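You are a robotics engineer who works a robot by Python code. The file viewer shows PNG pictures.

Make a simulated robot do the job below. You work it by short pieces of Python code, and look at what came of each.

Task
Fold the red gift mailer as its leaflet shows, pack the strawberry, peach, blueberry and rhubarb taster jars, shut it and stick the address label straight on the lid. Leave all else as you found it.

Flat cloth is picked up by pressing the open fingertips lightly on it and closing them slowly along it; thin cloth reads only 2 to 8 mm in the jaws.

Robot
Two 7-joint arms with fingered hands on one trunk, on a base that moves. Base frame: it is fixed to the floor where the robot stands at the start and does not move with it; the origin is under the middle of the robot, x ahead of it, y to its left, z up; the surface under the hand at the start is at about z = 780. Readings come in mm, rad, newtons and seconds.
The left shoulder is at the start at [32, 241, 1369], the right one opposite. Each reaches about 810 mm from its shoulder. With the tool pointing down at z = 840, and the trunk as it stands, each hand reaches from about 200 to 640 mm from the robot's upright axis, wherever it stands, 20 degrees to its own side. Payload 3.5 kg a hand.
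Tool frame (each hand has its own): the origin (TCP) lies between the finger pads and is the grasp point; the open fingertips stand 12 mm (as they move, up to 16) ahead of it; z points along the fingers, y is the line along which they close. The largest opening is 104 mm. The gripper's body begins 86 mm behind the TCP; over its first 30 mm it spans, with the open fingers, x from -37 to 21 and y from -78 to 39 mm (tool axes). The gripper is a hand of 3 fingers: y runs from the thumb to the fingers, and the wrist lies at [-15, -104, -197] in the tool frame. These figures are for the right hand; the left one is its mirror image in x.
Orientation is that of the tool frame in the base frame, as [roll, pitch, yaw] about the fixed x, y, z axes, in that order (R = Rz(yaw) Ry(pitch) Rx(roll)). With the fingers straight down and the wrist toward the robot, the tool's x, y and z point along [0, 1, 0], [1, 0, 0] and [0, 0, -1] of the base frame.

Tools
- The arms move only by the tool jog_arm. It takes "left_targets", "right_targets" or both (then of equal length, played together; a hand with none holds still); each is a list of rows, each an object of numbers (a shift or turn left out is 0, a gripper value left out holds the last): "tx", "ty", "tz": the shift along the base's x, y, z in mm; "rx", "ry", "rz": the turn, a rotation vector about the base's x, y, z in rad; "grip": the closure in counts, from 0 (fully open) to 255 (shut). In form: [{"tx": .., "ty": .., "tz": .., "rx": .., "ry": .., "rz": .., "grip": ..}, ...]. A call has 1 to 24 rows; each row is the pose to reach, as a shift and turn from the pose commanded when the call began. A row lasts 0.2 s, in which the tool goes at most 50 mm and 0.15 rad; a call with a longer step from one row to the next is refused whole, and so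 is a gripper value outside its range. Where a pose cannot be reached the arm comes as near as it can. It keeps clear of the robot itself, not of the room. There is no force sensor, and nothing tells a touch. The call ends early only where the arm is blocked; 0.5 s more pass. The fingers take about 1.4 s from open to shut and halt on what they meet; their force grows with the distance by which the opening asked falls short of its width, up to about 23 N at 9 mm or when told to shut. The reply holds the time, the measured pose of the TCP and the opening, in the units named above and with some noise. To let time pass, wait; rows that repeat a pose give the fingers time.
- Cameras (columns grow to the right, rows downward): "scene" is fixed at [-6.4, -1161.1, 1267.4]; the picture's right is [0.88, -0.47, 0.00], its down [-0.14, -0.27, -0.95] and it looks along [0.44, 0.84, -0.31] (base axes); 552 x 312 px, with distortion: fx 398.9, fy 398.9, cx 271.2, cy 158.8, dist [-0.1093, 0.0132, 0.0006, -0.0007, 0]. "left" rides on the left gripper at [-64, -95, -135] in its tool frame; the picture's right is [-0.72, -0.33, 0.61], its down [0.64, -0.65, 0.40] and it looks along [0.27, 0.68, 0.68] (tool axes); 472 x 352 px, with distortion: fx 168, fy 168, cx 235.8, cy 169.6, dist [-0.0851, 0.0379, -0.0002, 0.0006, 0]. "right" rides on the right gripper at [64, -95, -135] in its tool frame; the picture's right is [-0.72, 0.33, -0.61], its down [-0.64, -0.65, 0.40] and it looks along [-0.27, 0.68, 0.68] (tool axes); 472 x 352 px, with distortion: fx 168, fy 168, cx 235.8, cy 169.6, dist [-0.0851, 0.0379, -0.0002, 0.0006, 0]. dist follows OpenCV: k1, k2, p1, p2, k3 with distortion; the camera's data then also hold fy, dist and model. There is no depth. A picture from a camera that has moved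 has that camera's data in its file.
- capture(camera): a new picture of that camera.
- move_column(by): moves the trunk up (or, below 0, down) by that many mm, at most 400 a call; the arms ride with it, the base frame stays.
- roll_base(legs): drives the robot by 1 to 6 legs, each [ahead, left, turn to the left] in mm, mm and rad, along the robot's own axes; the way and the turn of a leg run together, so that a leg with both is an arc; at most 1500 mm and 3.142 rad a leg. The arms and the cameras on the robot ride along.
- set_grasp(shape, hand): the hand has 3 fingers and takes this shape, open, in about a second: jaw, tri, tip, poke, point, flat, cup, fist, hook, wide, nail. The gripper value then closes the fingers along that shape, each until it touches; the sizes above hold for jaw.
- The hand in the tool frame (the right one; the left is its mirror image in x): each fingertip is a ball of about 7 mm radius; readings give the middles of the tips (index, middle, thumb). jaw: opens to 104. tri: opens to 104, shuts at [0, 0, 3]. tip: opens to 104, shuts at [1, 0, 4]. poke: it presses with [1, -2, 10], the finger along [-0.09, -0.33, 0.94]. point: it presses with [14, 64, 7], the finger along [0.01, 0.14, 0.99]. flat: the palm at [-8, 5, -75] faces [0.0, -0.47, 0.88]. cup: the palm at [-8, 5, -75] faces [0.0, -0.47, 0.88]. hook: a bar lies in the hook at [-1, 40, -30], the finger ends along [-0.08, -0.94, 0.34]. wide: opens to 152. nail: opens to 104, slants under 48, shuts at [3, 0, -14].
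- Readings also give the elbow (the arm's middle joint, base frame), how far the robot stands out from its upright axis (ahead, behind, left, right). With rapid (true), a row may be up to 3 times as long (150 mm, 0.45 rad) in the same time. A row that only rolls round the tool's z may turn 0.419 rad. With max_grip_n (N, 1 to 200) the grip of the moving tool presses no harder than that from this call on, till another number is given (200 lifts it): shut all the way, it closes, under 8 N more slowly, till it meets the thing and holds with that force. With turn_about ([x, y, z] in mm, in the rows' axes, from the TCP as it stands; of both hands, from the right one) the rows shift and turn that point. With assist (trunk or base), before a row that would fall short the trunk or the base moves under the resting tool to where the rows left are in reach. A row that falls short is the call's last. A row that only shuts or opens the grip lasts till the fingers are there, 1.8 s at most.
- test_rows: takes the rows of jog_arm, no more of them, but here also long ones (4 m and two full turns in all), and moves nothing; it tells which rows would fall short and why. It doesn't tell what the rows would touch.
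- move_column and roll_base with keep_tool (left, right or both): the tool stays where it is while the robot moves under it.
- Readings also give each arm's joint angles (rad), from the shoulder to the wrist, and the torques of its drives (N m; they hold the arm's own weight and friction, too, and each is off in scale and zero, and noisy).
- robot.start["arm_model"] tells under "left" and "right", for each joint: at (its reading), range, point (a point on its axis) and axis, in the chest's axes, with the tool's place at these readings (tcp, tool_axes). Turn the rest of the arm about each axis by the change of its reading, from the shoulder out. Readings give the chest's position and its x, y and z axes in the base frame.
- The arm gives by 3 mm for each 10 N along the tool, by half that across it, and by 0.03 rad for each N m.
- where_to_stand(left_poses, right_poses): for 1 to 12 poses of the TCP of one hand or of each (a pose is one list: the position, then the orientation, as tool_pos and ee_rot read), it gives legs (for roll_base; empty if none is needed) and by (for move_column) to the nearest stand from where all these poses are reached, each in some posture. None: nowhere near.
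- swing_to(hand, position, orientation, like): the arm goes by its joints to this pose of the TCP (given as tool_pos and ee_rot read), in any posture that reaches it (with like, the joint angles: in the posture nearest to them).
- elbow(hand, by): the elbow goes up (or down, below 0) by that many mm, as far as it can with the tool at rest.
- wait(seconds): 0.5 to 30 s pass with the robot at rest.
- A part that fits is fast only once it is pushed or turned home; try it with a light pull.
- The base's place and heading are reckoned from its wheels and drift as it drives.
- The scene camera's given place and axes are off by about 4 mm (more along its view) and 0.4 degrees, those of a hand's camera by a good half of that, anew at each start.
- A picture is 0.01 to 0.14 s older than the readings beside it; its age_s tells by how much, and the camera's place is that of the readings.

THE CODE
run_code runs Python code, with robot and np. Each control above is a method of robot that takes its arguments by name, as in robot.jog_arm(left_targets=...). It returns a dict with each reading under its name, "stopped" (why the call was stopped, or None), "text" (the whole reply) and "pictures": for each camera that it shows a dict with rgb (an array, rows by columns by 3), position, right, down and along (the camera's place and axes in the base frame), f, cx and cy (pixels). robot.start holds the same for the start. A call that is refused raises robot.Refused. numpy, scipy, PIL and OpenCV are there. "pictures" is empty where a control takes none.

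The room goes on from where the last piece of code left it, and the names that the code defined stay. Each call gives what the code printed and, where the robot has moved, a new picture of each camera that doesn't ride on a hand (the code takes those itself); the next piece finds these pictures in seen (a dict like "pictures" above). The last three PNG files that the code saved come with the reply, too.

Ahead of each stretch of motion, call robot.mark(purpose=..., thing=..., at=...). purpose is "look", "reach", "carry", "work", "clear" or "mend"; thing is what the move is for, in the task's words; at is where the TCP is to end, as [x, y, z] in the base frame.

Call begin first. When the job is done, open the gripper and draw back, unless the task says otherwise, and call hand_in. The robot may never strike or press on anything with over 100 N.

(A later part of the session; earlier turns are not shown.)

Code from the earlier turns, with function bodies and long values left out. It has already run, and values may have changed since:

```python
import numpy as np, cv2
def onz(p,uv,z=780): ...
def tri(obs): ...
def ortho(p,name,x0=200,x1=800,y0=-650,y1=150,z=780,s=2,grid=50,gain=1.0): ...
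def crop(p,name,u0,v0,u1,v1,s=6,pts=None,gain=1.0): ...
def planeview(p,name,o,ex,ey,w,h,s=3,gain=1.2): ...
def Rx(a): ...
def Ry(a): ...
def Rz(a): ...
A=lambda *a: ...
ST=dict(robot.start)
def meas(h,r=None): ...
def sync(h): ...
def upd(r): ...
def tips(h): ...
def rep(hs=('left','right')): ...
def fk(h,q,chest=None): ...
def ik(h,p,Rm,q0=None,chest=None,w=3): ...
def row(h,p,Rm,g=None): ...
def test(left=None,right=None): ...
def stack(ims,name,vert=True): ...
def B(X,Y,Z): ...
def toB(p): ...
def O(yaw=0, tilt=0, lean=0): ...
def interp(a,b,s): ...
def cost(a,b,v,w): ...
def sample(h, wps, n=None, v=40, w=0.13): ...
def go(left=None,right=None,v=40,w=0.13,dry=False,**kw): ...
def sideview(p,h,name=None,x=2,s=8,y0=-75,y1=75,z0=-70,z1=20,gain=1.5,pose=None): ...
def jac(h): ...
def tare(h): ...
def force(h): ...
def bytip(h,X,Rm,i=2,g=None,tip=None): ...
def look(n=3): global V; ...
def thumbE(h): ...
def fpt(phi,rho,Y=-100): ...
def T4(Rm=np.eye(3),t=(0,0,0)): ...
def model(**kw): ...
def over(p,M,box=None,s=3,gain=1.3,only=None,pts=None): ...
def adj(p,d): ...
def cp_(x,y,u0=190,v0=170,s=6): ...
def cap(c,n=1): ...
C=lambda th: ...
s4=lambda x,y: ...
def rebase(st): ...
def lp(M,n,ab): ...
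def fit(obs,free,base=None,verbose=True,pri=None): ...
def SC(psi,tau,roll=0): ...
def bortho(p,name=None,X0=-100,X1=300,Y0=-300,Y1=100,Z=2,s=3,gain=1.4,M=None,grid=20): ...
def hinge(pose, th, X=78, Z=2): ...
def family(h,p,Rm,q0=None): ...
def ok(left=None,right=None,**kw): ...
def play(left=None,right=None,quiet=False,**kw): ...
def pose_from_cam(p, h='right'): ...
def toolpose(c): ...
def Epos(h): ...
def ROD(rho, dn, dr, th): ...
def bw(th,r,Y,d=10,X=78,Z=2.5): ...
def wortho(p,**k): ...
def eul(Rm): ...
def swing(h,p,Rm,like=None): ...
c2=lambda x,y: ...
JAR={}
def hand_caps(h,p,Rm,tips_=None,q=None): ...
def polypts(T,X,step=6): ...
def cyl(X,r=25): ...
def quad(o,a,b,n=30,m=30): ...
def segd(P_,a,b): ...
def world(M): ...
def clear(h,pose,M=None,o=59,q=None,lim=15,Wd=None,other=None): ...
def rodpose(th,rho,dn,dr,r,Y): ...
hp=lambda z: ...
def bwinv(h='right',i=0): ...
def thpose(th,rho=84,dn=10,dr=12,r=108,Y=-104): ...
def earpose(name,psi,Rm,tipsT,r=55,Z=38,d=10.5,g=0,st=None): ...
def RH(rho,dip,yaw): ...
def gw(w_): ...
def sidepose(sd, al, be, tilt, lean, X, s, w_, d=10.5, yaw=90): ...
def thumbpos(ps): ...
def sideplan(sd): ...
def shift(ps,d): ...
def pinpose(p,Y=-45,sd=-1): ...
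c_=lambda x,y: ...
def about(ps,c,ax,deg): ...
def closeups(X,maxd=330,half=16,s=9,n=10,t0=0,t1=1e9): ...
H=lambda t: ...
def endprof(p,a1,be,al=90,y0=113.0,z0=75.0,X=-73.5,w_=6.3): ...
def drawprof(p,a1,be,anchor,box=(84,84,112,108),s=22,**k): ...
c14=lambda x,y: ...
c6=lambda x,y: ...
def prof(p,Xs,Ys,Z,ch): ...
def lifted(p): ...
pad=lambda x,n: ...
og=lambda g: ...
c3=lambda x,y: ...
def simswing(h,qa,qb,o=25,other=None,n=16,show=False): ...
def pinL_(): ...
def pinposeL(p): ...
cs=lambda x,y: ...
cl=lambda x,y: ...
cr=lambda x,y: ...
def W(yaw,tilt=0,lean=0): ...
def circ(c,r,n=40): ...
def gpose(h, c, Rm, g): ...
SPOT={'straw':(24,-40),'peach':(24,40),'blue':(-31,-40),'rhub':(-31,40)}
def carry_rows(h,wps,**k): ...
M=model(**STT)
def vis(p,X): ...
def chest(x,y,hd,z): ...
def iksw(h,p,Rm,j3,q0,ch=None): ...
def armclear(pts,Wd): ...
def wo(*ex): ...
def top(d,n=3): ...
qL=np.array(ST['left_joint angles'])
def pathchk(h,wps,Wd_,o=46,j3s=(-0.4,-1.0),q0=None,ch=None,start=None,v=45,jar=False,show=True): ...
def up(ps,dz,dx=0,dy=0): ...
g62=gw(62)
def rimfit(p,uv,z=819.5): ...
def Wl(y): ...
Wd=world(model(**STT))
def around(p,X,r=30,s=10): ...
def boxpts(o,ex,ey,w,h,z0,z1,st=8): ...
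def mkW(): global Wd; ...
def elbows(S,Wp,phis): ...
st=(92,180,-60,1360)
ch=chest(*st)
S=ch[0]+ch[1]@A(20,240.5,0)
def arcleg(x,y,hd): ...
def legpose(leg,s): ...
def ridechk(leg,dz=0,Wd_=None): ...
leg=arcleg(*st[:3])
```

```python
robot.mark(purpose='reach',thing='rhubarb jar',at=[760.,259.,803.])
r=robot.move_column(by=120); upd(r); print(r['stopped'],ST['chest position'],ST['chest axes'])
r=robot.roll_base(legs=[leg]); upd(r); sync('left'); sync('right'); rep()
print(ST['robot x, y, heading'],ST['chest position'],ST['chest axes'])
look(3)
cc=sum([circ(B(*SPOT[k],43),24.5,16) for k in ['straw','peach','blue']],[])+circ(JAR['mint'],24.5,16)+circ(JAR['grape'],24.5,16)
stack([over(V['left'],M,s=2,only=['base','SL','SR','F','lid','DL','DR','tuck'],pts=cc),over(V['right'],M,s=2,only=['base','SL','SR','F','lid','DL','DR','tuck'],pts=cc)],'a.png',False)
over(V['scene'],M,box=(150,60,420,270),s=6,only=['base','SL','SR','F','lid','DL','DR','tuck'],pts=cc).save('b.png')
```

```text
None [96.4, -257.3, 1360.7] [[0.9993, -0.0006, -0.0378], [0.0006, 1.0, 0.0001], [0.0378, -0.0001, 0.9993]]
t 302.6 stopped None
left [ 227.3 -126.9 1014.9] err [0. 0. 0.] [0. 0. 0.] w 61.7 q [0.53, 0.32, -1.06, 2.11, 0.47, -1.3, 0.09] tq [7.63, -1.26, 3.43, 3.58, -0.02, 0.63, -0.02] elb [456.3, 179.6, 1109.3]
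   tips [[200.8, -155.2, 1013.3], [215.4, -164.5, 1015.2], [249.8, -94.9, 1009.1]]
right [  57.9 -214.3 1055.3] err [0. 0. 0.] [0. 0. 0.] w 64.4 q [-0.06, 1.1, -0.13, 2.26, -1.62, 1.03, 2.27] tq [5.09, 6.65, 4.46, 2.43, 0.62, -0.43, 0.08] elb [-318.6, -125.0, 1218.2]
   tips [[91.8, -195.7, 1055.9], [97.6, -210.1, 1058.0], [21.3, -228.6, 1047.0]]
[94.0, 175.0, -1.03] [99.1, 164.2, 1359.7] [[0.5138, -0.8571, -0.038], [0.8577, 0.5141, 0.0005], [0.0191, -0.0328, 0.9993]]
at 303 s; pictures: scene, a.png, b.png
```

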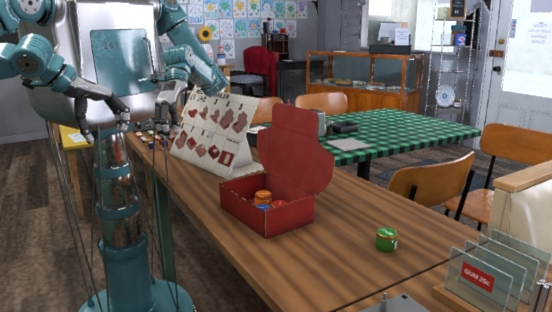

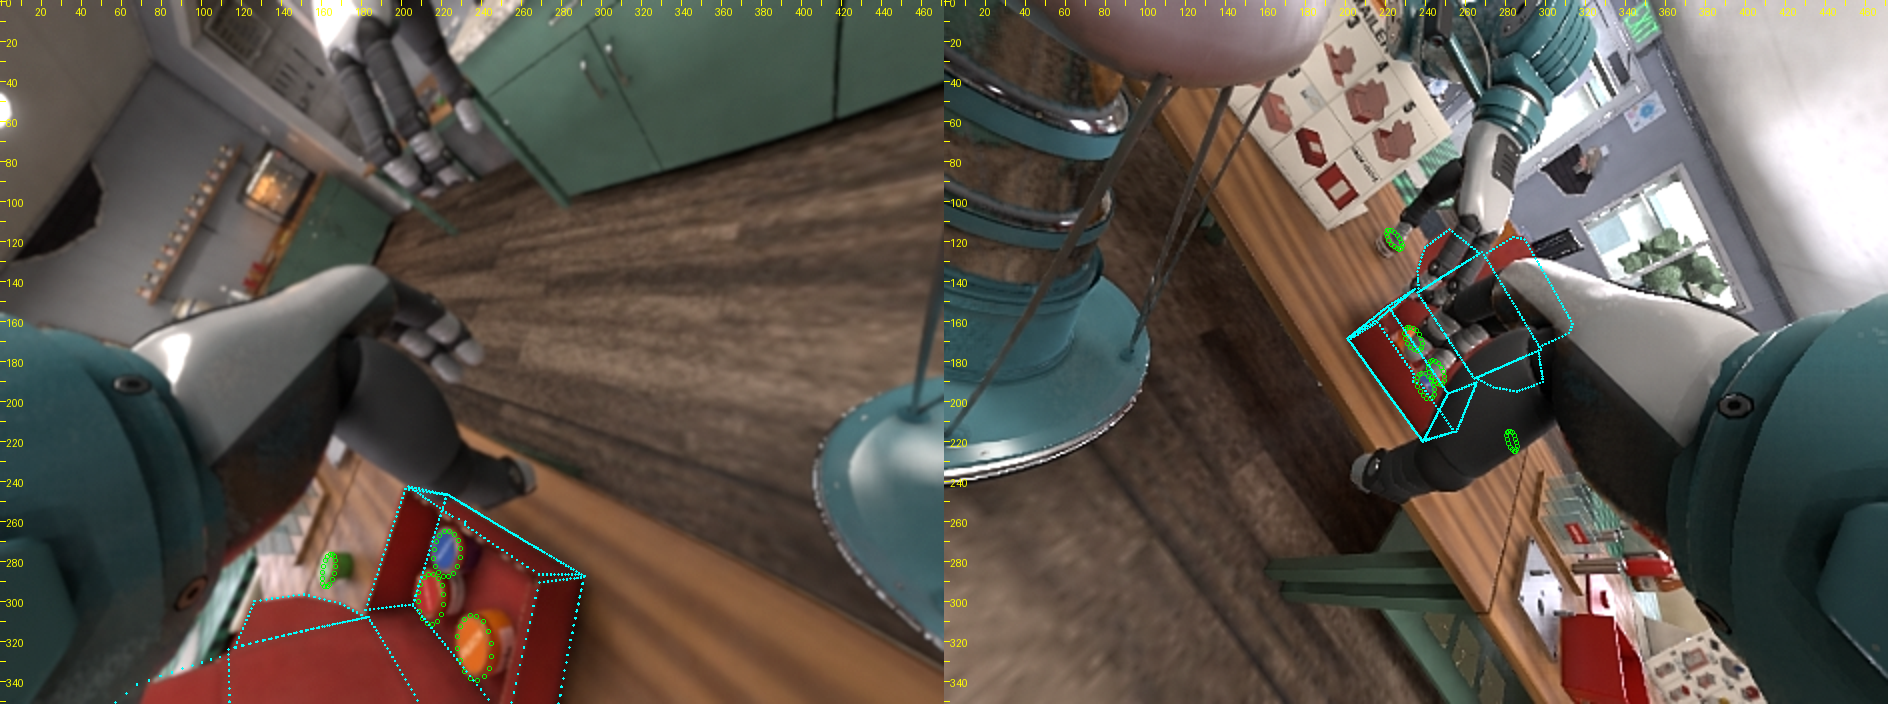

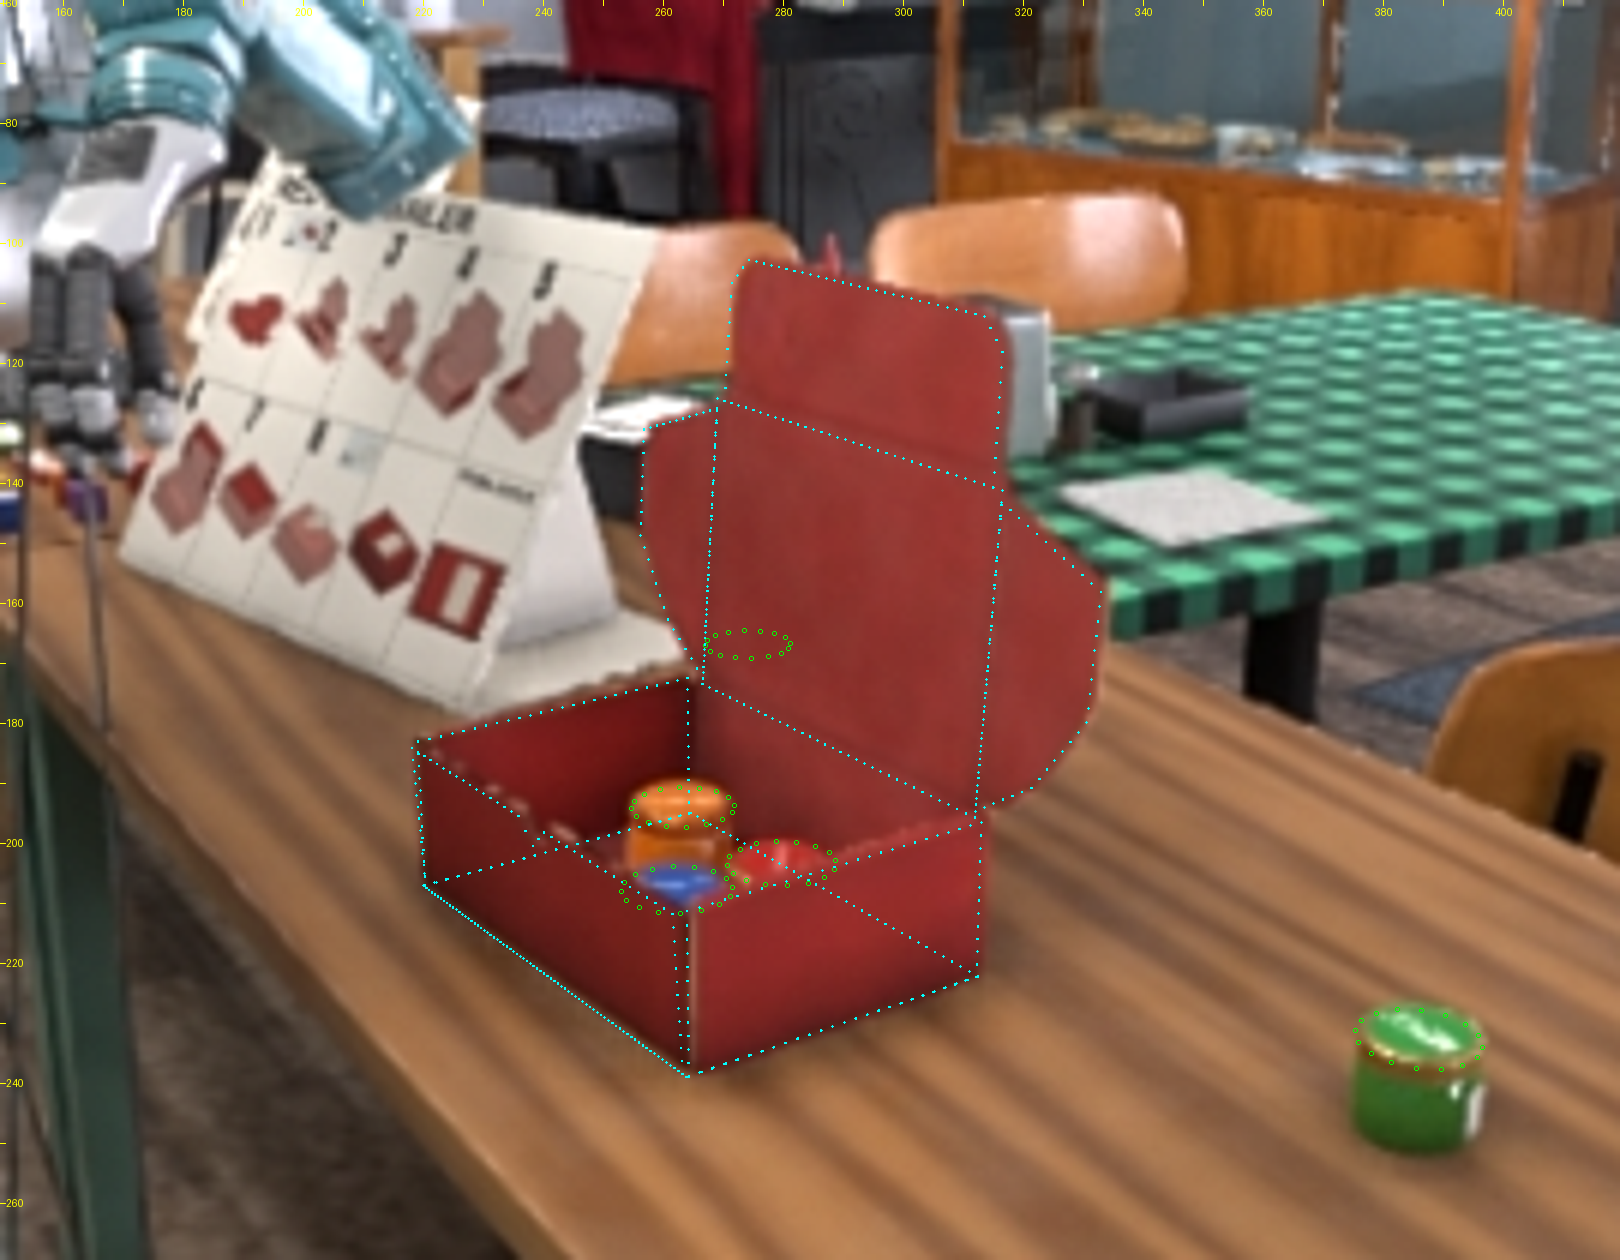

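```python
pk=gpose('left',A(760,259,800),Wl(-17),gw(76))
wl=[(A(400,-60,1070),W(-92,0,3),g62),(A(590,25,1092),W(-58,-4,0),gw(70)),(A(705,140,1035),Wl(-32),gw(76)),(A(752,235,945),Wl(-20),gw(76)),up(pk,72,-2,-2)]
pathchk('left',wl+[pk],wo('rhub'),o=None,j3s=(-0.3,-1.05),v=50)
print(ok(left=wl+[pk]))
```

```text
[ 270. -110. 1029.] [0, 0] [0.58, 0.46, -1.05, 2.22, 0.49, -1.34, 0.27] {'upper/leaflet': 58, 'fore/leaflet': 68, 'fore/tuck': 99}
[ 313.  -94. 1042.] [0, 0] [0.64, 0.6, -1.05, 2.31, 0.52, -1.36, 0.44] {'upper/leaflet': 60, 'fore/leaflet': 70}
[ 355.  -77. 1056.] [0, 0] [0.71, 0.75, -1.05, 2.37, 0.58, -1.36, 0.59] {'upper/leaflet': 84, 'fore/leaflet': 94}
[ 398.  -61. 1069.] [0, 0] [0.77, 0.9, -1.05, 2.41, 0.64, -1.35, 0.72] {'upper/leaflet': 84, 'fore/leaflet': 94}
[ 441.  -42. 1075.] [0, 0] [0.81, 1.06, -1.05, 2.42, 0.7, -1.28, 0.82] {'upper/leaflet': 37, 'fore/leaflet': 47}
[ 485.  -22. 1080.] [0, 0] [0.83, 1.21, -1.05, 2.41, 0.76, -1.21, 0.89] {'upper/leaflet': 58, 'fore/leaflet': 68}
[ 528.   -3. 1085.] [0, 0] [0.85, 1.34, -1.05, 2.37, 0.82, -1.14, 0.93] {'upper/leaflet': 99, 'fore/leaflet': 99}
[ 571.   17. 1090.] [0, 0] [0.87, 1.45, -1.05, 2.31, 0.89, -1.09, 0.95] {'upper/leaflet': 99, 'fore/leaflet': 99}
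[ 608.   43. 1083.] [0, 0] [0.82, 1.55, -1.05, 2.26, 0.91, -1.02, 1.0] {'thumbtip/leaflet': 39, 'fore/leaflet': 99, 'upper/leaflet': 99}
[ 640.   75. 1067.] [0, 0] [0.73, 1.63, -1.05, 2.21, 0.88, -0.92, 1.08] {'thumbtip/leaflet': 23, 'thumb/leaflet': 38, 'fore/leaflet': 99}
[ 672.  107. 1051.] [1, 0] [0.64, 1.7, -1.05, 2.13, 0.86, -0.83, 1.16] {'fore/leaflet': 99, 'upper/leaflet': 99}
[ 704.  139. 1036.] [1, 0] [0.55, 1.74, -1.05, 2.04, 0.86, -0.75, 1.23] {'fore/leaflet': 99, 'upper/leaflet': 99}
[ 720.  171. 1005.] [1, 0] [0.4, 1.75, -1.05, 1.96, 0.75, -0.62, 1.38] {'fore/leaflet': 99, 'upper/leaflet': 99}
[737. 204. 975.] [1, 0] [0.27, 1.74, -1.05, 1.86, 0.64, -0.52, 1.54] {'fore/leaflet': 99, 'fore/label': 99, 'upper/leaflet': 99}
[752. 236. 943.] [1, 0] [0.16, 1.7, -1.05, 1.74, 0.53, -0.43, 1.69] {'fore/leaflet': 99, 'fore/label': 99}
[756. 249. 897.] [1, 0] [0.11, 1.57, -1.05, 1.6, 0.41, -0.41, 1.77] {'fore/leaflet': 95, 'fore/label': 99}
[759. 256. 851.] [36, 0] [0.1, 1.43, -1.05, 1.43, 0.35, -0.37, 1.78] {'fore/leaflet': 82, 'fore/label': 99}
[760. 257. 803.] [79, 0] [0.12, 1.26, -1.05, 1.22, 0.32, -0.31, 1.73] {'midtip/table': 8, 'idxtip/table': 9, 'thumbtip/table': 19}
True
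at 303 s; pictures: scene
```

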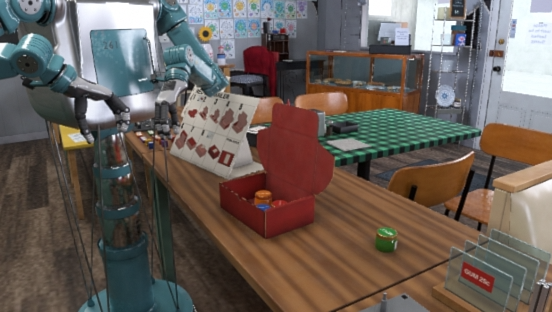

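```python
wl=[(A(400,-60,1085),W(-92,0,3),g62),(A(590,20,1100),W(-58,-4,0),gw(70)),(A(712,135,1040),Wl(-32),gw(76)),(A(752,235,945),Wl(-20),gw(76)),up(pk,72,-2,-2)]
def track(h,wps,Wd_=None,v=50,show=True):
    q=np.array(ST[h+'_joint angles']); m=999
    for ps in sample(h,wps,v=v,w=0.2):
        q,e,pts=ik(h,ps[0],ps[1],q); d=armclear(pts,Wd_ or Wd); m=min(m,min(d.values()))
        if show: print(ps[0].round(),round(e),q.round(2).tolist(),pts[3].round(),d)
    return m
m=track('left',wl)
if m>55 and ok(left=wl):
    go(left=wl[:3],v=45)
    look(3)
    pts=circ(JAR['rhub'],24.5,16)+circ(JAR['grape'],24.5,16)+[A(793,378,853),A(765,456,854),A(685,323,854),A(728,327,853),A(824,371,853),A(600,86,1040)]
    crop(V['left'],'a.png',0,0,472,352,4,pts=pts,gain=1.1)
```

```text
[ 271. -110. 1033.] 0 [0.51, 0.42, -0.97, 2.23, 0.47, -1.39, 0.2] [ 476.  198. 1113.] {'upper/leaflet': 60, 'fore/leaflet': 70}
[ 314.  -93. 1050.] 0 [0.49, 0.51, -0.86, 2.32, 0.5, -1.47, 0.29] [ 496.  218. 1121.] {'upper/leaflet': 49, 'fore/leaflet': 59}
[ 358.  -76. 1068.] 0 [0.48, 0.6, -0.75, 2.39, 0.55, -1.54, 0.38] [ 514.  238. 1132.] {'upper/leaflet': 46, 'fore/leaflet': 56}
[ 402.  -59. 1085.] 0 [0.47, 0.68, -0.62, 2.43, 0.62, -1.6, 0.46] [ 531.  257. 1147.] {'upper/leaflet': 52, 'fore/leaflet': 62}
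[ 448.  -40. 1089.] 0 [0.39, 0.8, -0.48, 2.44, 0.68, -1.57, 0.51] [ 545.  291. 1162.] {'upper/leaflet': 64, 'fore/leaflet': 74}
[ 494.  -21. 1092.] 0 [0.31, 0.9, -0.33, 2.41, 0.74, -1.54, 0.56] [ 554.  322. 1179.] {'upper/leaflet': 81, 'fore/leaflet': 91}
[ 540.   -1. 1096.] 0 [0.22, 0.98, -0.18, 2.36, 0.8, -1.51, 0.6] [ 559.  348. 1195.] {'upper/leaflet': 99, 'fore/leaflet': 109}
[ 585.   18. 1100.] 0 [0.14, 1.03, -0.04, 2.28, 0.84, -1.5, 0.62] [ 560.  366. 1207.] {'upper/leaflet': 112, 'fore/leaflet': 122}
[ 621.   49. 1085.] 0 [-0.06, 1.03, 0.15, 2.24, 0.82, -1.46, 0.61] [ 546.  393. 1205.] {'upper/leaflet': 108, 'fore/leaflet': 118}
[ 655.   81. 1068.] 0 [-0.2, 0.98, 0.31, 2.17, 0.78, -1.43, 0.59] [ 530.  412. 1197.] {'upper/leaflet': 99, 'fore/leaflet': 109}
[ 689.  114. 1051.] 0 [-0.28, 0.94, 0.41, 2.08, 0.75, -1.4, 0.57] [ 517.  423. 1191.] {'upper/leaflet': 93, 'fore/leaflet': 103}
[ 717.  147. 1029.] 0 [-0.34, 0.9, 0.48, 1.99, 0.72, -1.35, 0.55] [ 503.  433. 1184.] {'upper/leaflet': 87, 'fore/leaflet': 97}
[731. 182. 996.] 0 [-0.42, 0.83, 0.54, 1.91, 0.68, -1.25, 0.51] [ 482.  444. 1175.] {'upper/leaflet': 80, 'fore/leaflet': 90}
[745. 216. 963.] 0 [-0.46, 0.77, 0.56, 1.81, 0.65, -1.15, 0.47] [ 467.  451. 1168.] {'upper/leaflet': 77, 'fore/leaflet': 80}
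[754. 241. 923.] 0 [-0.46, 0.73, 0.54, 1.68, 0.62, -1.04, 0.45] [ 456.  449. 1158.] {'fore/leaflet': 60, 'upper/leaflet': 71}
[758. 255. 875.] 0 [-0.4, 0.68, 0.48, 1.52, 0.58, -0.91, 0.42] [ 450.  437. 1144.] {'fore/leaflet': 32, 'upper/leaflet': 63}
at 303 s; pictures: none, as the robot has not moved
```

```python
q00=np.array(ST['left_joint angles']); p_,R_=meas('left')
for j3 in [-1.25,-1.45]:
    q,e,pts=iksw('left',p_,R_,j3,q00); print('start',q.round(2),pts[3].round())
    for ps in sample('left',wl+[pk],v=50,w=0.2):
        q,e,pts=ik('left',ps[0],ps[1],q); d=armclear(pts,Wd)
        print('  ',ps[0].round(),round(e),q.round(2).tolist(),pts[3].round(),top(d,1))
```

```text
start [ 0.7  0.4 -1.2  2.1  0.5 -1.2  0.3] [ 493.  156. 1142.]
   [ 270. -111. 1032.] 0 [0.71, 0.51, -1.17, 2.23, 0.52, -1.29, 0.39] [ 515.  180. 1150.] {'upper/leaflet': 67}
   [ 312.  -94. 1049.] 0 [0.7, 0.62, -1.09, 2.32, 0.55, -1.35, 0.48] [ 536.  204. 1162.] {'upper/leaflet': 69}
   [ 354.  -78. 1066.] 0 [0.7, 0.73, -1.0, 2.39, 0.6, -1.4, 0.57] [ 555.  228. 1178.] {'upper/leaflet': 81}
   [ 396.  -61. 1083.] 0 [0.7, 0.84, -0.91, 2.43, 0.67, -1.44, 0.65] [ 572.  253. 1198.] {'upper/leaflet': 101}
   [ 441.  -43. 1088.] 0 [0.66, 0.99, -0.82, 2.44, 0.73, -1.4, 0.72] [ 585.  289. 1221.] {'upper/leaflet': 126}
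   [ 485.  -24. 1092.] 0 [0.61, 1.13, -0.75, 2.42, 0.79, -1.33, 0.78] [ 593.  323. 1248.] {'upper/leaflet': 156}
   [ 530.   -5. 1095.] 0 [0.58, 1.27, -0.69, 2.37, 0.85, -1.25, 0.84] [ 596.  353. 1279.] {'upper/leaflet': 188}
   [ 574.   13. 1099.] 0 [0.55, 1.39, -0.66, 2.31, 0.92, -1.18, 0.89] [ 596.  375. 1309.] {'fore/leaflet': 217}
   [ 611.   40. 1090.] 0 [0.5, 1.53, -0.69, 2.25, 0.93, -1.06, 0.97] [ 591.  396. 1341.] {'fore/leaflet': 207}
   [ 644.   71. 1073.] 0 [0.46, 1.64, -0.76, 2.19, 0.91, -0.92, 1.07] [ 584.  410. 1368.] {'fore/leaflet': 191}
   [ 678.  103. 1057.] 0 [0.44, 1.71, -0.84, 2.11, 0.89, -0.82, 1.15] [ 580.  417. 1385.] {'fore/leaflet': 179}
   [ 711.  134. 1041.] 0 [0.41, 1.74, -0.9, 2.01, 0.89, -0.74, 1.21] [ 577.  420. 1392.] {'fore/leaflet': 172}
   [ 725.  168. 1009.] 0 [0.38, 1.75, -1.01, 1.94, 0.79, -0.63, 1.34] [ 576.  422. 1392.] {'fore/leaflet': 150}
   [739. 201. 977.] 0 [0.36, 1.73, -1.11, 1.85, 0.68, -0.53, 1.48] [ 577.  422. 1385.] {'fore/leaflet': 131}
   [752. 235. 945.] 0 [0.34, 1.69, -1.2, 1.74, 0.56, -0.45, 1.63] [ 579.  420. 1371.] {'fore/leaflet': 118}
   [756. 249. 899.] 0 [0.31, 1.58, -1.24, 1.6, 0.42, -0.41, 1.77] [ 583.  412. 1337.] {'fore/leaflet': 96}
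   [759. 256. 851.] 0 [0.26, 1.44, -1.24, 1.43, 0.31, -0.36, 1.85] [ 581.  402. 1296.] {'fore/leaflet': 83}
   [760. 257. 803.] 0 [0.24, 1.28, -1.22, 1.22, 0.24, -0.3, 1.86] [ 573.  388. 1250.] {'fore/leaflet': 67}
start [ 0.9  0.4 -1.4  2.1  0.5 -1.1  0.5] [ 519.  134. 1181.]
   [ 270. -111. 1032.] 0 [0.92, 0.56, -1.39, 2.23, 0.54, -1.18, 0.57] [ 542.  160. 1191.] {'upper/leaflet': 98}
   [ 312.  -94. 1049.] 0 [0.92, 0.69, -1.33, 2.32, 0.57, -1.25, 0.66] [ 563.  188. 1205.] {'upper/leaflet': 108}
   [ 354.  -78. 1066.] 0 [0.93, 0.81, -1.26, 2.39, 0.62, -1.29, 0.74] [ 581.  216. 1223.] {'upper/leaflet': 126}
   [ 396.  -61. 1083.] 0 [0.95, 0.94, -1.19, 2.43, 0.7, -1.32, 0.8] [ 595.  246. 1245.] {'upper/leaflet': 150}
   [ 441.  -43. 1088.] 0 [0.94, 1.08, -1.14, 2.44, 0.75, -1.28, 0.86] [ 604.  285. 1266.] {'upper/leaflet': 174}
   [ 485.  -24. 1092.] 0 [0.92, 1.22, -1.1, 2.42, 0.8, -1.22, 0.9] [ 606.  320. 1289.] {'upper/leaflet': 198}
   [ 530.   -5. 1095.] 0 [0.92, 1.34, -1.08, 2.37, 0.86, -1.16, 0.93] [ 604.  350. 1311.] {'fore/leaflet': 216}
   [ 574.   13. 1099.] 0 [0.92, 1.44, -1.06, 2.31, 0.92, -1.12, 0.94] [ 599.  373. 1329.] {'fore/leaflet': 220}
   [ 611.   40. 1090.] 0 [0.89, 1.54, -1.09, 2.25, 0.93, -1.04, 0.99] [ 592.  395. 1346.] {'fore/leaflet': 207}
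   [ 644.   71. 1073.] 0 [0.85, 1.62, -1.14, 2.19, 0.91, -0.95, 1.05] [ 583.  413. 1361.] {'fore/leaflet': 191}
   [ 678.  103. 1057.] 0 [0.82, 1.68, -1.19, 2.11, 0.9, -0.86, 1.1] [ 577.  423. 1371.] {'fore/leaflet': 179}
   [ 711.  134. 1041.] 0 [0.8, 1.71, -1.23, 2.01, 0.9, -0.8, 1.15] [ 574.  429. 1376.] {'fore/leaflet': 172}
   [ 725.  168. 1009.] 0 [0.75, 1.72, -1.33, 1.94, 0.81, -0.68, 1.26] [ 572.  432. 1377.] {'fore/leaflet': 150}
   [739. 201. 977.] 0 [0.72, 1.71, -1.42, 1.85, 0.71, -0.57, 1.39] [ 572.  431. 1373.] {'fore/leaflet': 131}
   [752. 235. 945.] 0 [0.69, 1.68, -1.51, 1.74, 0.6, -0.47, 1.55] [ 575.  428. 1364.] {'fore/leaflet': 118}
   [756. 249. 899.] 0 [0.63, 1.57, -1.57, 1.6, 0.42, -0.41, 1.76] [ 582.  413. 1337.] {'fore/leaflet': 96}
   [759. 256. 851.] 0 [0.54, 1.44, -1.56, 1.43, 0.25, -0.35, 1.96] [ 586.  395. 1301.] {'fore/leaflet': 83}
   [760. 257. 803.] 0 [0.43, 1.29, -1.49, 1.22, 0.13, -0.29, 2.07] [ 580.  377. 1257.] {'fore/leaflet': 68}
at 303 s; pictures: none, as the robot has not moved
```

```python
r=robot.elbow(hand='left',by=55); upd(r); print(ST['left_elbow'],ST['left_joint angles'])
m=track('left',wl+[pk],show=False); print(m)
if m>55 and ok(left=wl):
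    go(left=wl[:4],v=45)
    look(3)
    pts=circ(JAR['rhub'],24.5,16)+circ(JAR['grape'],24.5,16)+[A(793,378,853),A(765,456,854),A(685,323,854),A(728,327,853),A(824,371,853),A(600,86,1040)]
    crop(V['left'],'a.png',0,0,472,352,4,pts=pts,gain=1.1)
    track('left',[pk])
```

```text
[507.4, 146.6, 1158.7] [0.812, 0.424, -1.344, 2.108, 0.522, -1.157, 0.374]
67
t 307.6 stopped None
left [751.6 234.1 942.7] err [-0.4 -0.9 -2.3] [-0.3  0.1 -0.1] w 75.9 q [0.41, 1.68, -1.27, 1.73, 0.55, -0.45, 1.63] tq [3.7, 11.31, 4.35, -0.77, -0.25, 0.06, 0.0] elb [579.4, 425.3, 1369.0]
   tips [[791.0, 212.7, 933.6], [796.5, 229.5, 933.9], [708.1, 250.1, 945.2]]
[755. 242. 898.] 0 [0.38, 1.56, -1.3, 1.6, 0.43, -0.41, 1.74] [ 582.  411. 1334.] {'fore/leaflet': 94, 'fore/label': 206}
[757. 250. 850.] 0 [0.32, 1.43, -1.29, 1.43, 0.31, -0.36, 1.84] [ 582.  399. 1294.] {'fore/leaflet': 81, 'fore/label': 158}
[760. 257. 803.] 0 [0.27, 1.28, -1.27, 1.22, 0.23, -0.29, 1.89] [ 573.  386. 1251.] {'fore/leaflet': 67, 'fore/label': 110}
at 308 s; pictures: scene, a.png
```

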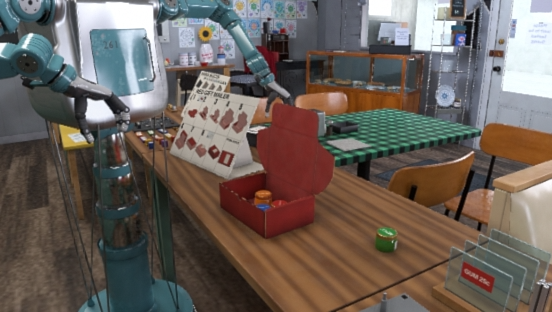

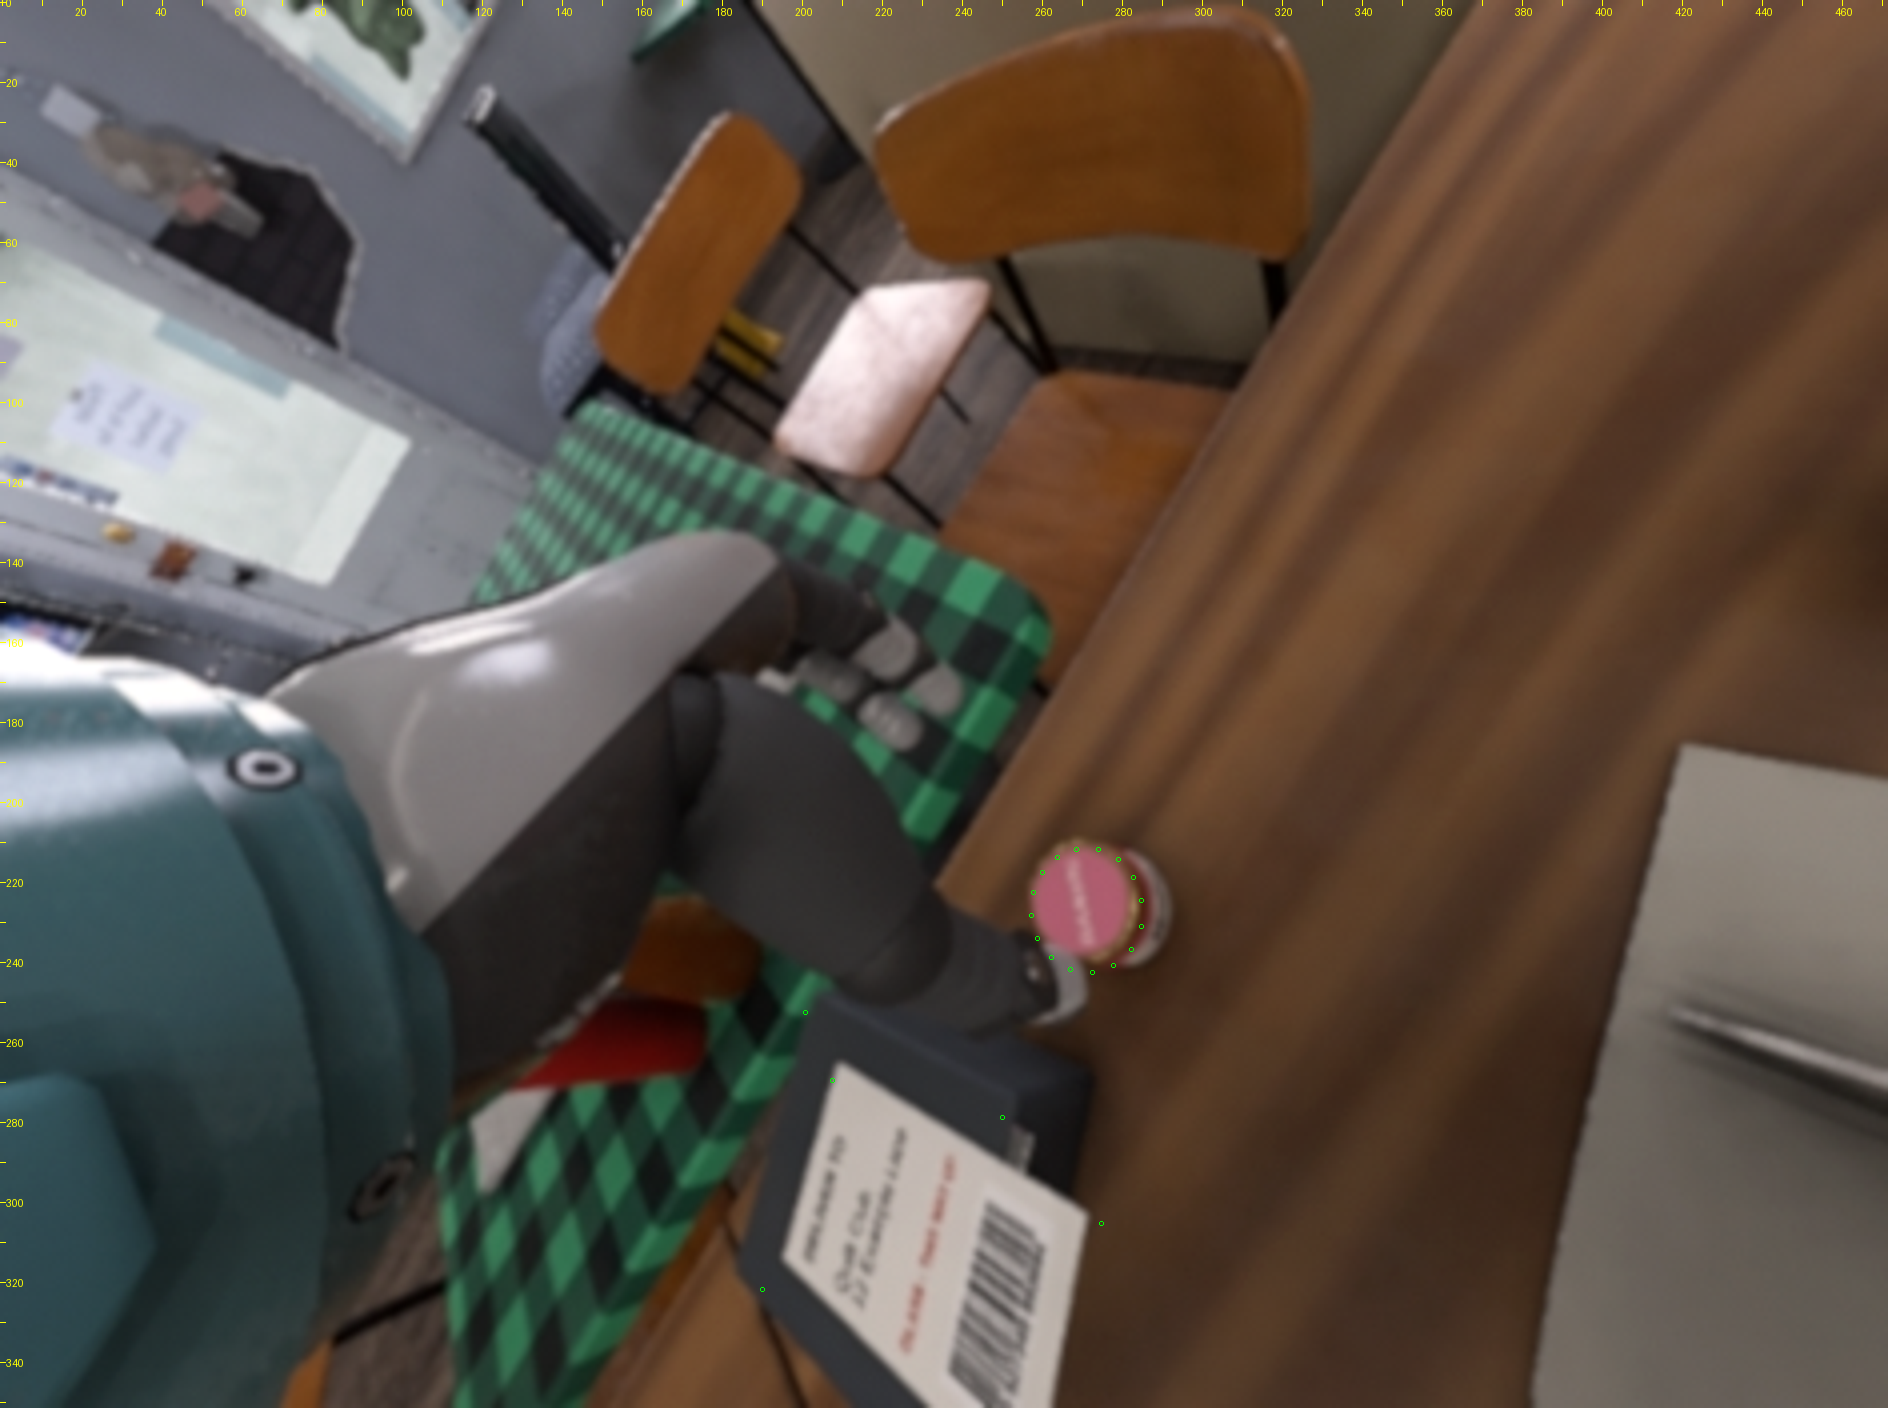

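```python
p=V['left']; PR=p
crop(p,'a.png',170,190,310,352,9,gain=1.4)
c,e=rimfit(p,[(256.5,224),(259,215),(266,209.5),(274,210),(281,216),(284,226),(282,235),(275,240),(260,234)]); print(c,e)
print('plate corner',onz(p,(420,185),782))
for n,uv in [('lab far-right',(209,264.5)),('lab far-left',(194.5,313.5)),('lab near-right',(271,302.7)),('lab left edge',(231,351)),('lab near edge',(262.5,351)),('blk far-right',(205,247.5)),('blk near-right',(254.5,273)),('blk far-left',(183,317))]:
    print(n,onz(p,uv,853).round(1))
print('blk bottom near-right',onz(p,(273,267.5),779))
```

```text
[763.4 257.1  24.8] [-0.2  0.7  0.8 -0.2 -1.1 -0.5  1.2  0.6 -1.2]
plate corner [638.1  94.1 782. ]
lab far-right [796.3 370.1 853. ]
lab far-left [767.5 442.1 853. ]
lab near-right [690.2 325.2 853. ]
lab left edge [695.8 411.9 853. ]
lab near edge [669.1 372.  853. ]
blk far-right [822.6 358.1 853. ]
blk near-right [727.8 316.5 853. ]
blk far-left [781.  467.3 853. ]
blk bottom near-right [730.8 319.9 779. ]
at 308 s; pictures: a.png
```

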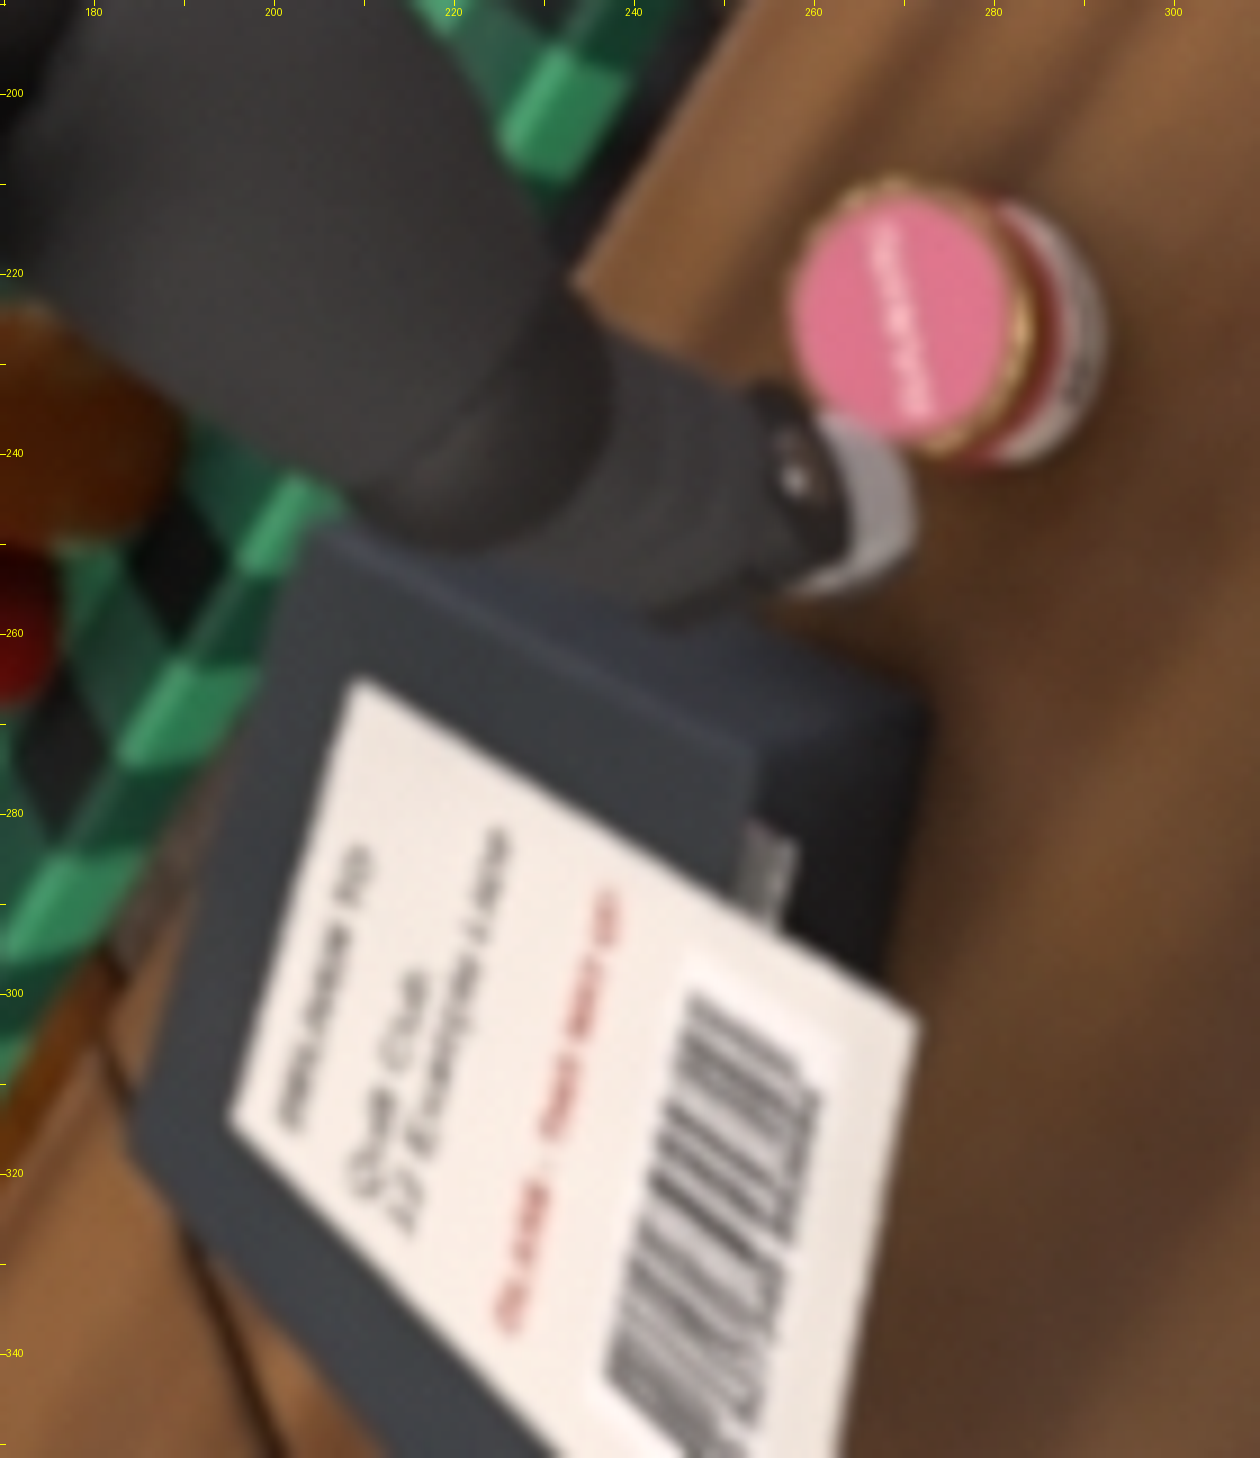

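```python
JAR['rhub']=A(763,257.3,819.5)
e1=A(np.cos(np.radians(23)),np.sin(np.radians(23)),0); e2=A(-e1[1],e1[0],0)
EXTRA={'block':boxpts(A(728,317,0),e1,e2,104,117,779,853,6.5),'label':boxpts(A(690,325,0),e1,e2,115,77,853,854,5.5)}; mkW()
pk=gpose('left',A(763,257.3,801),Wl(-17),gw(76))
wd=[up(pk,70,-2,-4),up(pk,25),pk]
print(top(clear('left',pk,None,o=45,Wd=wo('rhub'),lim=60),6))
if ok(left=wd):
    S_=sample('left',wd[:2],v=40)+[up(pk,7),pk]
    play(left=S_); print(armclear(fk('left',np.array(ST['left_joint angles']))[2],Wd))
    look(2); crop(V['left'],'a.png',100,80,400,352,4,gain=1.2,pts=circ(JAR['rhub'],24.5,16))
```

```text
{'midtip/table': 9, 'idxtip/table': 10, 'thumbtip/table': 20, 'mid/table': 21, 'idx/table': 23, 'thumbbase/block': 33}
t 309.2 stopped None
left [762.4 255.3 800.9] err [-0.5 -0.5 -3.1] [-0.  -0.  -0.2] w 75.9 q [0.3, 1.27, -1.3, 1.2, 0.24, -0.28, 1.89] tq [3.32, 11.35, 3.31, -1.29, -0.19, -0.06, 0.03] elb [576.6, 386.5, 1250.1]
   tips [[802.9, 236.0, 791.7], [807.5, 253.1, 792.1], [718.1, 269.1, 803.5]]
{'fore/leaflet': 67, 'fore/label': 109}
at 309 s; pictures: scene, a.png
```

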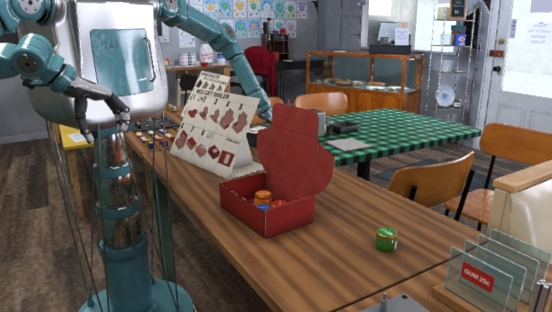

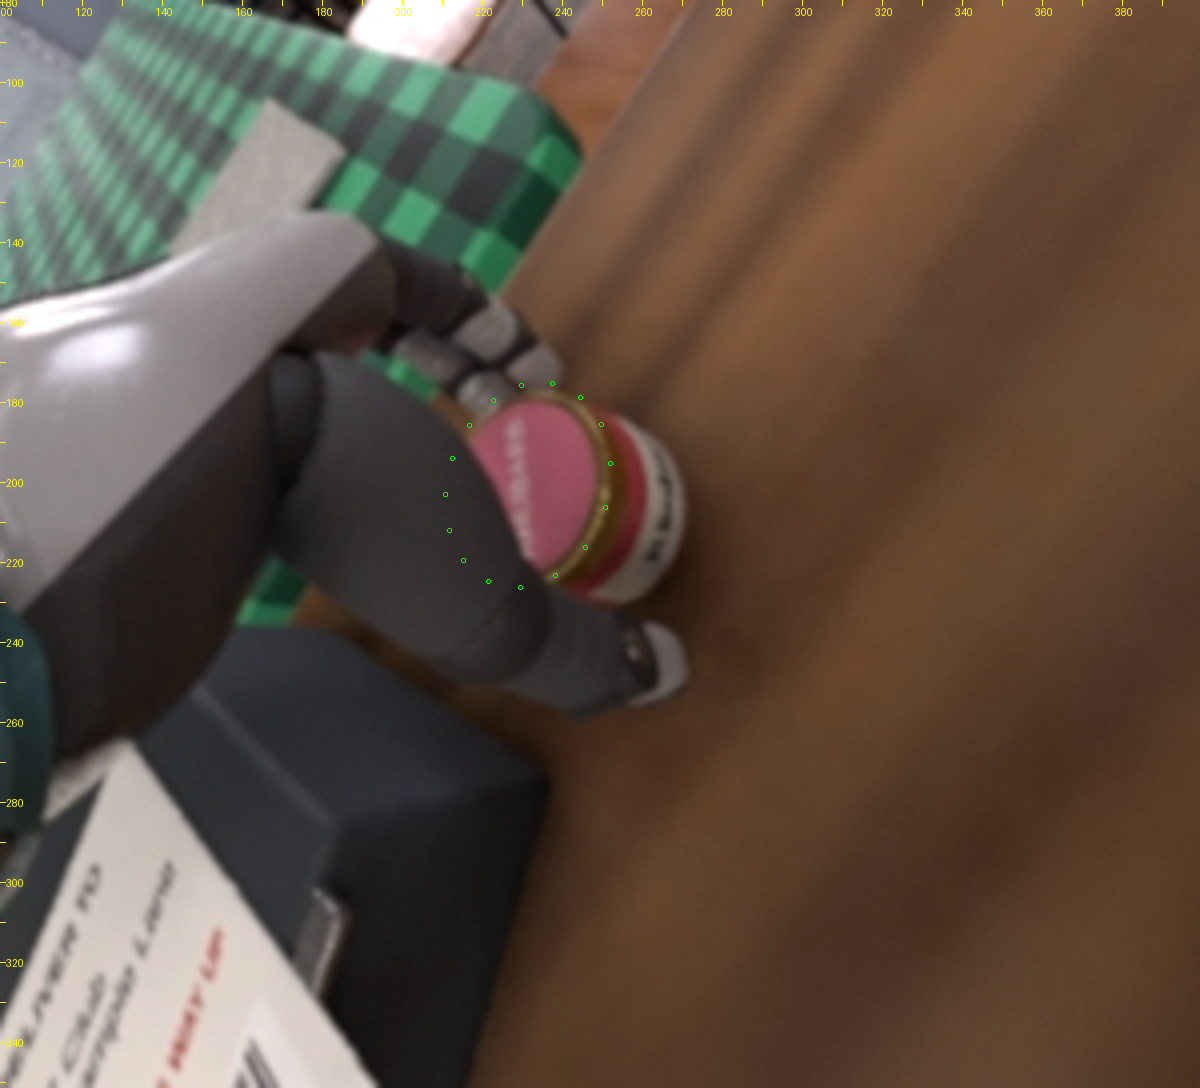

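```python
PR2=V['left']
play(left=[(pk[0],pk[1],255)])
print(ST['left_fingertips'])
zax=meas('left')[0][2]-3
pl=gpose('left',B(*SPOT['rhub'],zax-779+2.5),Wl(-70),255); hv=up(pl,92)
wc=[up(pk,45)[:2]+(255,),(A(750,228,945),Wl(-20)),(A(708,125,1040),Wl(-32)),(A(590,15,1085),Wl(-52)),(A(450,-40,1040),Wl(-68)),(A(405,-150,960),Wl(-70)),hv]
pathchk('left',wc,wo('rhub'),o=30,j3s=(-1.2,),jar=True,v=50)
print(track('left',wc+[pl],show=False),ok(left=wc+[pl]))
```

```text
t 310.9 stopped None
left [762.2 255.5 801.1] err [-0.7 -0.3 -2.9] [-0.  -0.1 -0.2] w 42.2 q [0.3, 1.27, -1.3, 1.2, 0.23, -0.28, 1.89] tq [3.52, 11.56, 3.59, -1.22, -0.19, -0.02, 0.05] elb [573.7, 380.9, 1250.8]
   tips [[785.9, 243.1, 794.8], [791.1, 258.2, 793.6], [732.6, 264.4, 801.6]]
[[-4.9, 26.8, 3.5], [11.1, 27.4, 4.7], [-0.2, -30.8, 2.7]]
[762. 254. 854.] [0] [0.24, 1.43, -1.2, 1.42, 0.36, -0.36, 1.79] {'jar/block': 46, 'jar/label': 68, 'fore/leaflet': 86}
[756. 241. 901.] [0] [0.29, 1.57, -1.2, 1.61, 0.46, -0.42, 1.71] {'jar/block': 61, 'jar/label': 82, 'fore/leaflet': 96}
[749. 225. 948.] [0] [0.37, 1.68, -1.2, 1.76, 0.59, -0.48, 1.6] {'fore/leaflet': 99, 'fore/label': 99, 'jar/block': 99}
[735. 190. 980.] [0] [0.5, 1.71, -1.2, 1.87, 0.7, -0.59, 1.43] {'fore/leaflet': 99, 'upper/leaflet': 99, 'jar/leaflet': 137}
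[ 720.  155. 1012.] [0] [0.65, 1.7, -1.2, 1.95, 0.81, -0.71, 1.28] {'fore/leaflet': 99, 'upper/leaflet': 99, 'jar/leaflet': 109}
[ 703.  120. 1042.] [0] [0.79, 1.67, -1.2, 2.02, 0.89, -0.84, 1.16] {'jar/leaflet': 83, 'fore/leaflet': 99, 'upper/leaflet': 99}
[ 668.   88. 1055.] [0] [0.86, 1.62, -1.2, 2.12, 0.88, -0.94, 1.13] {'jar/leaflet': 43, 'fore/leaflet': 99, 'upper/leaflet': 99}
[ 633.   55. 1069.] [0] [0.94, 1.54, -1.2, 2.19, 0.89, -1.05, 1.1] {'jar/leaflet': 21, 'thumbtip/leaflet': 24, 'thumb/leaflet': 39}
[ 597.   22. 1082.] [0] [1.01, 1.43, -1.2, 2.23, 0.9, -1.15, 1.08] {'jar/leaflet': 43, 'fore/leaflet': 99, 'upper/leaflet': 99}
[ 555.    1. 1074.] [0] [0.99, 1.33, -1.2, 2.29, 0.83, -1.22, 1.11] {'jar/leaflet': 70, 'fore/leaflet': 99, 'upper/leaflet': 99}
[ 511.  -16. 1059.] [0] [0.94, 1.2, -1.2, 2.33, 0.74, -1.29, 1.13] {'jar/DL': 72, 'fore/leaflet': 99, 'upper/leaflet': 99}
[ 466.  -34. 1045.] [0] [0.89, 1.06, -1.2, 2.34, 0.66, -1.36, 1.13] {'jar/DL': 59, 'jar/lid': 95, 'upper/leaflet': 99}
[ 440.  -64. 1022.] [0] [0.84, 0.89, -1.2, 2.24, 0.58, -1.39, 1.1] {'jar/DL': 50, 'jar/lid': 82, 'jar/tuck': 87}
[ 424. -103.  994.] [0] [0.81, 0.74, -1.2, 2.08, 0.51, -1.38, 1.05] {'jar/DL': 60, 'jar/lid': 73, 'jar/tuck': 78}
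[ 409. -141.  966.] [0] [0.79, 0.59, -1.2, 1.89, 0.45, -1.34, 1.0] {'jar/DL': 78, 'upper/leaflet': 79, 'jar/lid': 79}
[ 404. -177.  932.] [0] [0.78, 0.46, -1.2, 1.67, 0.41, -1.24, 0.95] {'jar/SL': 53, 'jar/PL': 53, 'jar/IL': 53}
[ 402. -211.  897.] [0] [0.78, 0.33, -1.2, 1.41, 0.39, -1.11, 0.89] {'jar/F': 30, 'jar/PL': 37, 'jar/IL': 37}
74 True
at 311 s; pictures: scene
```

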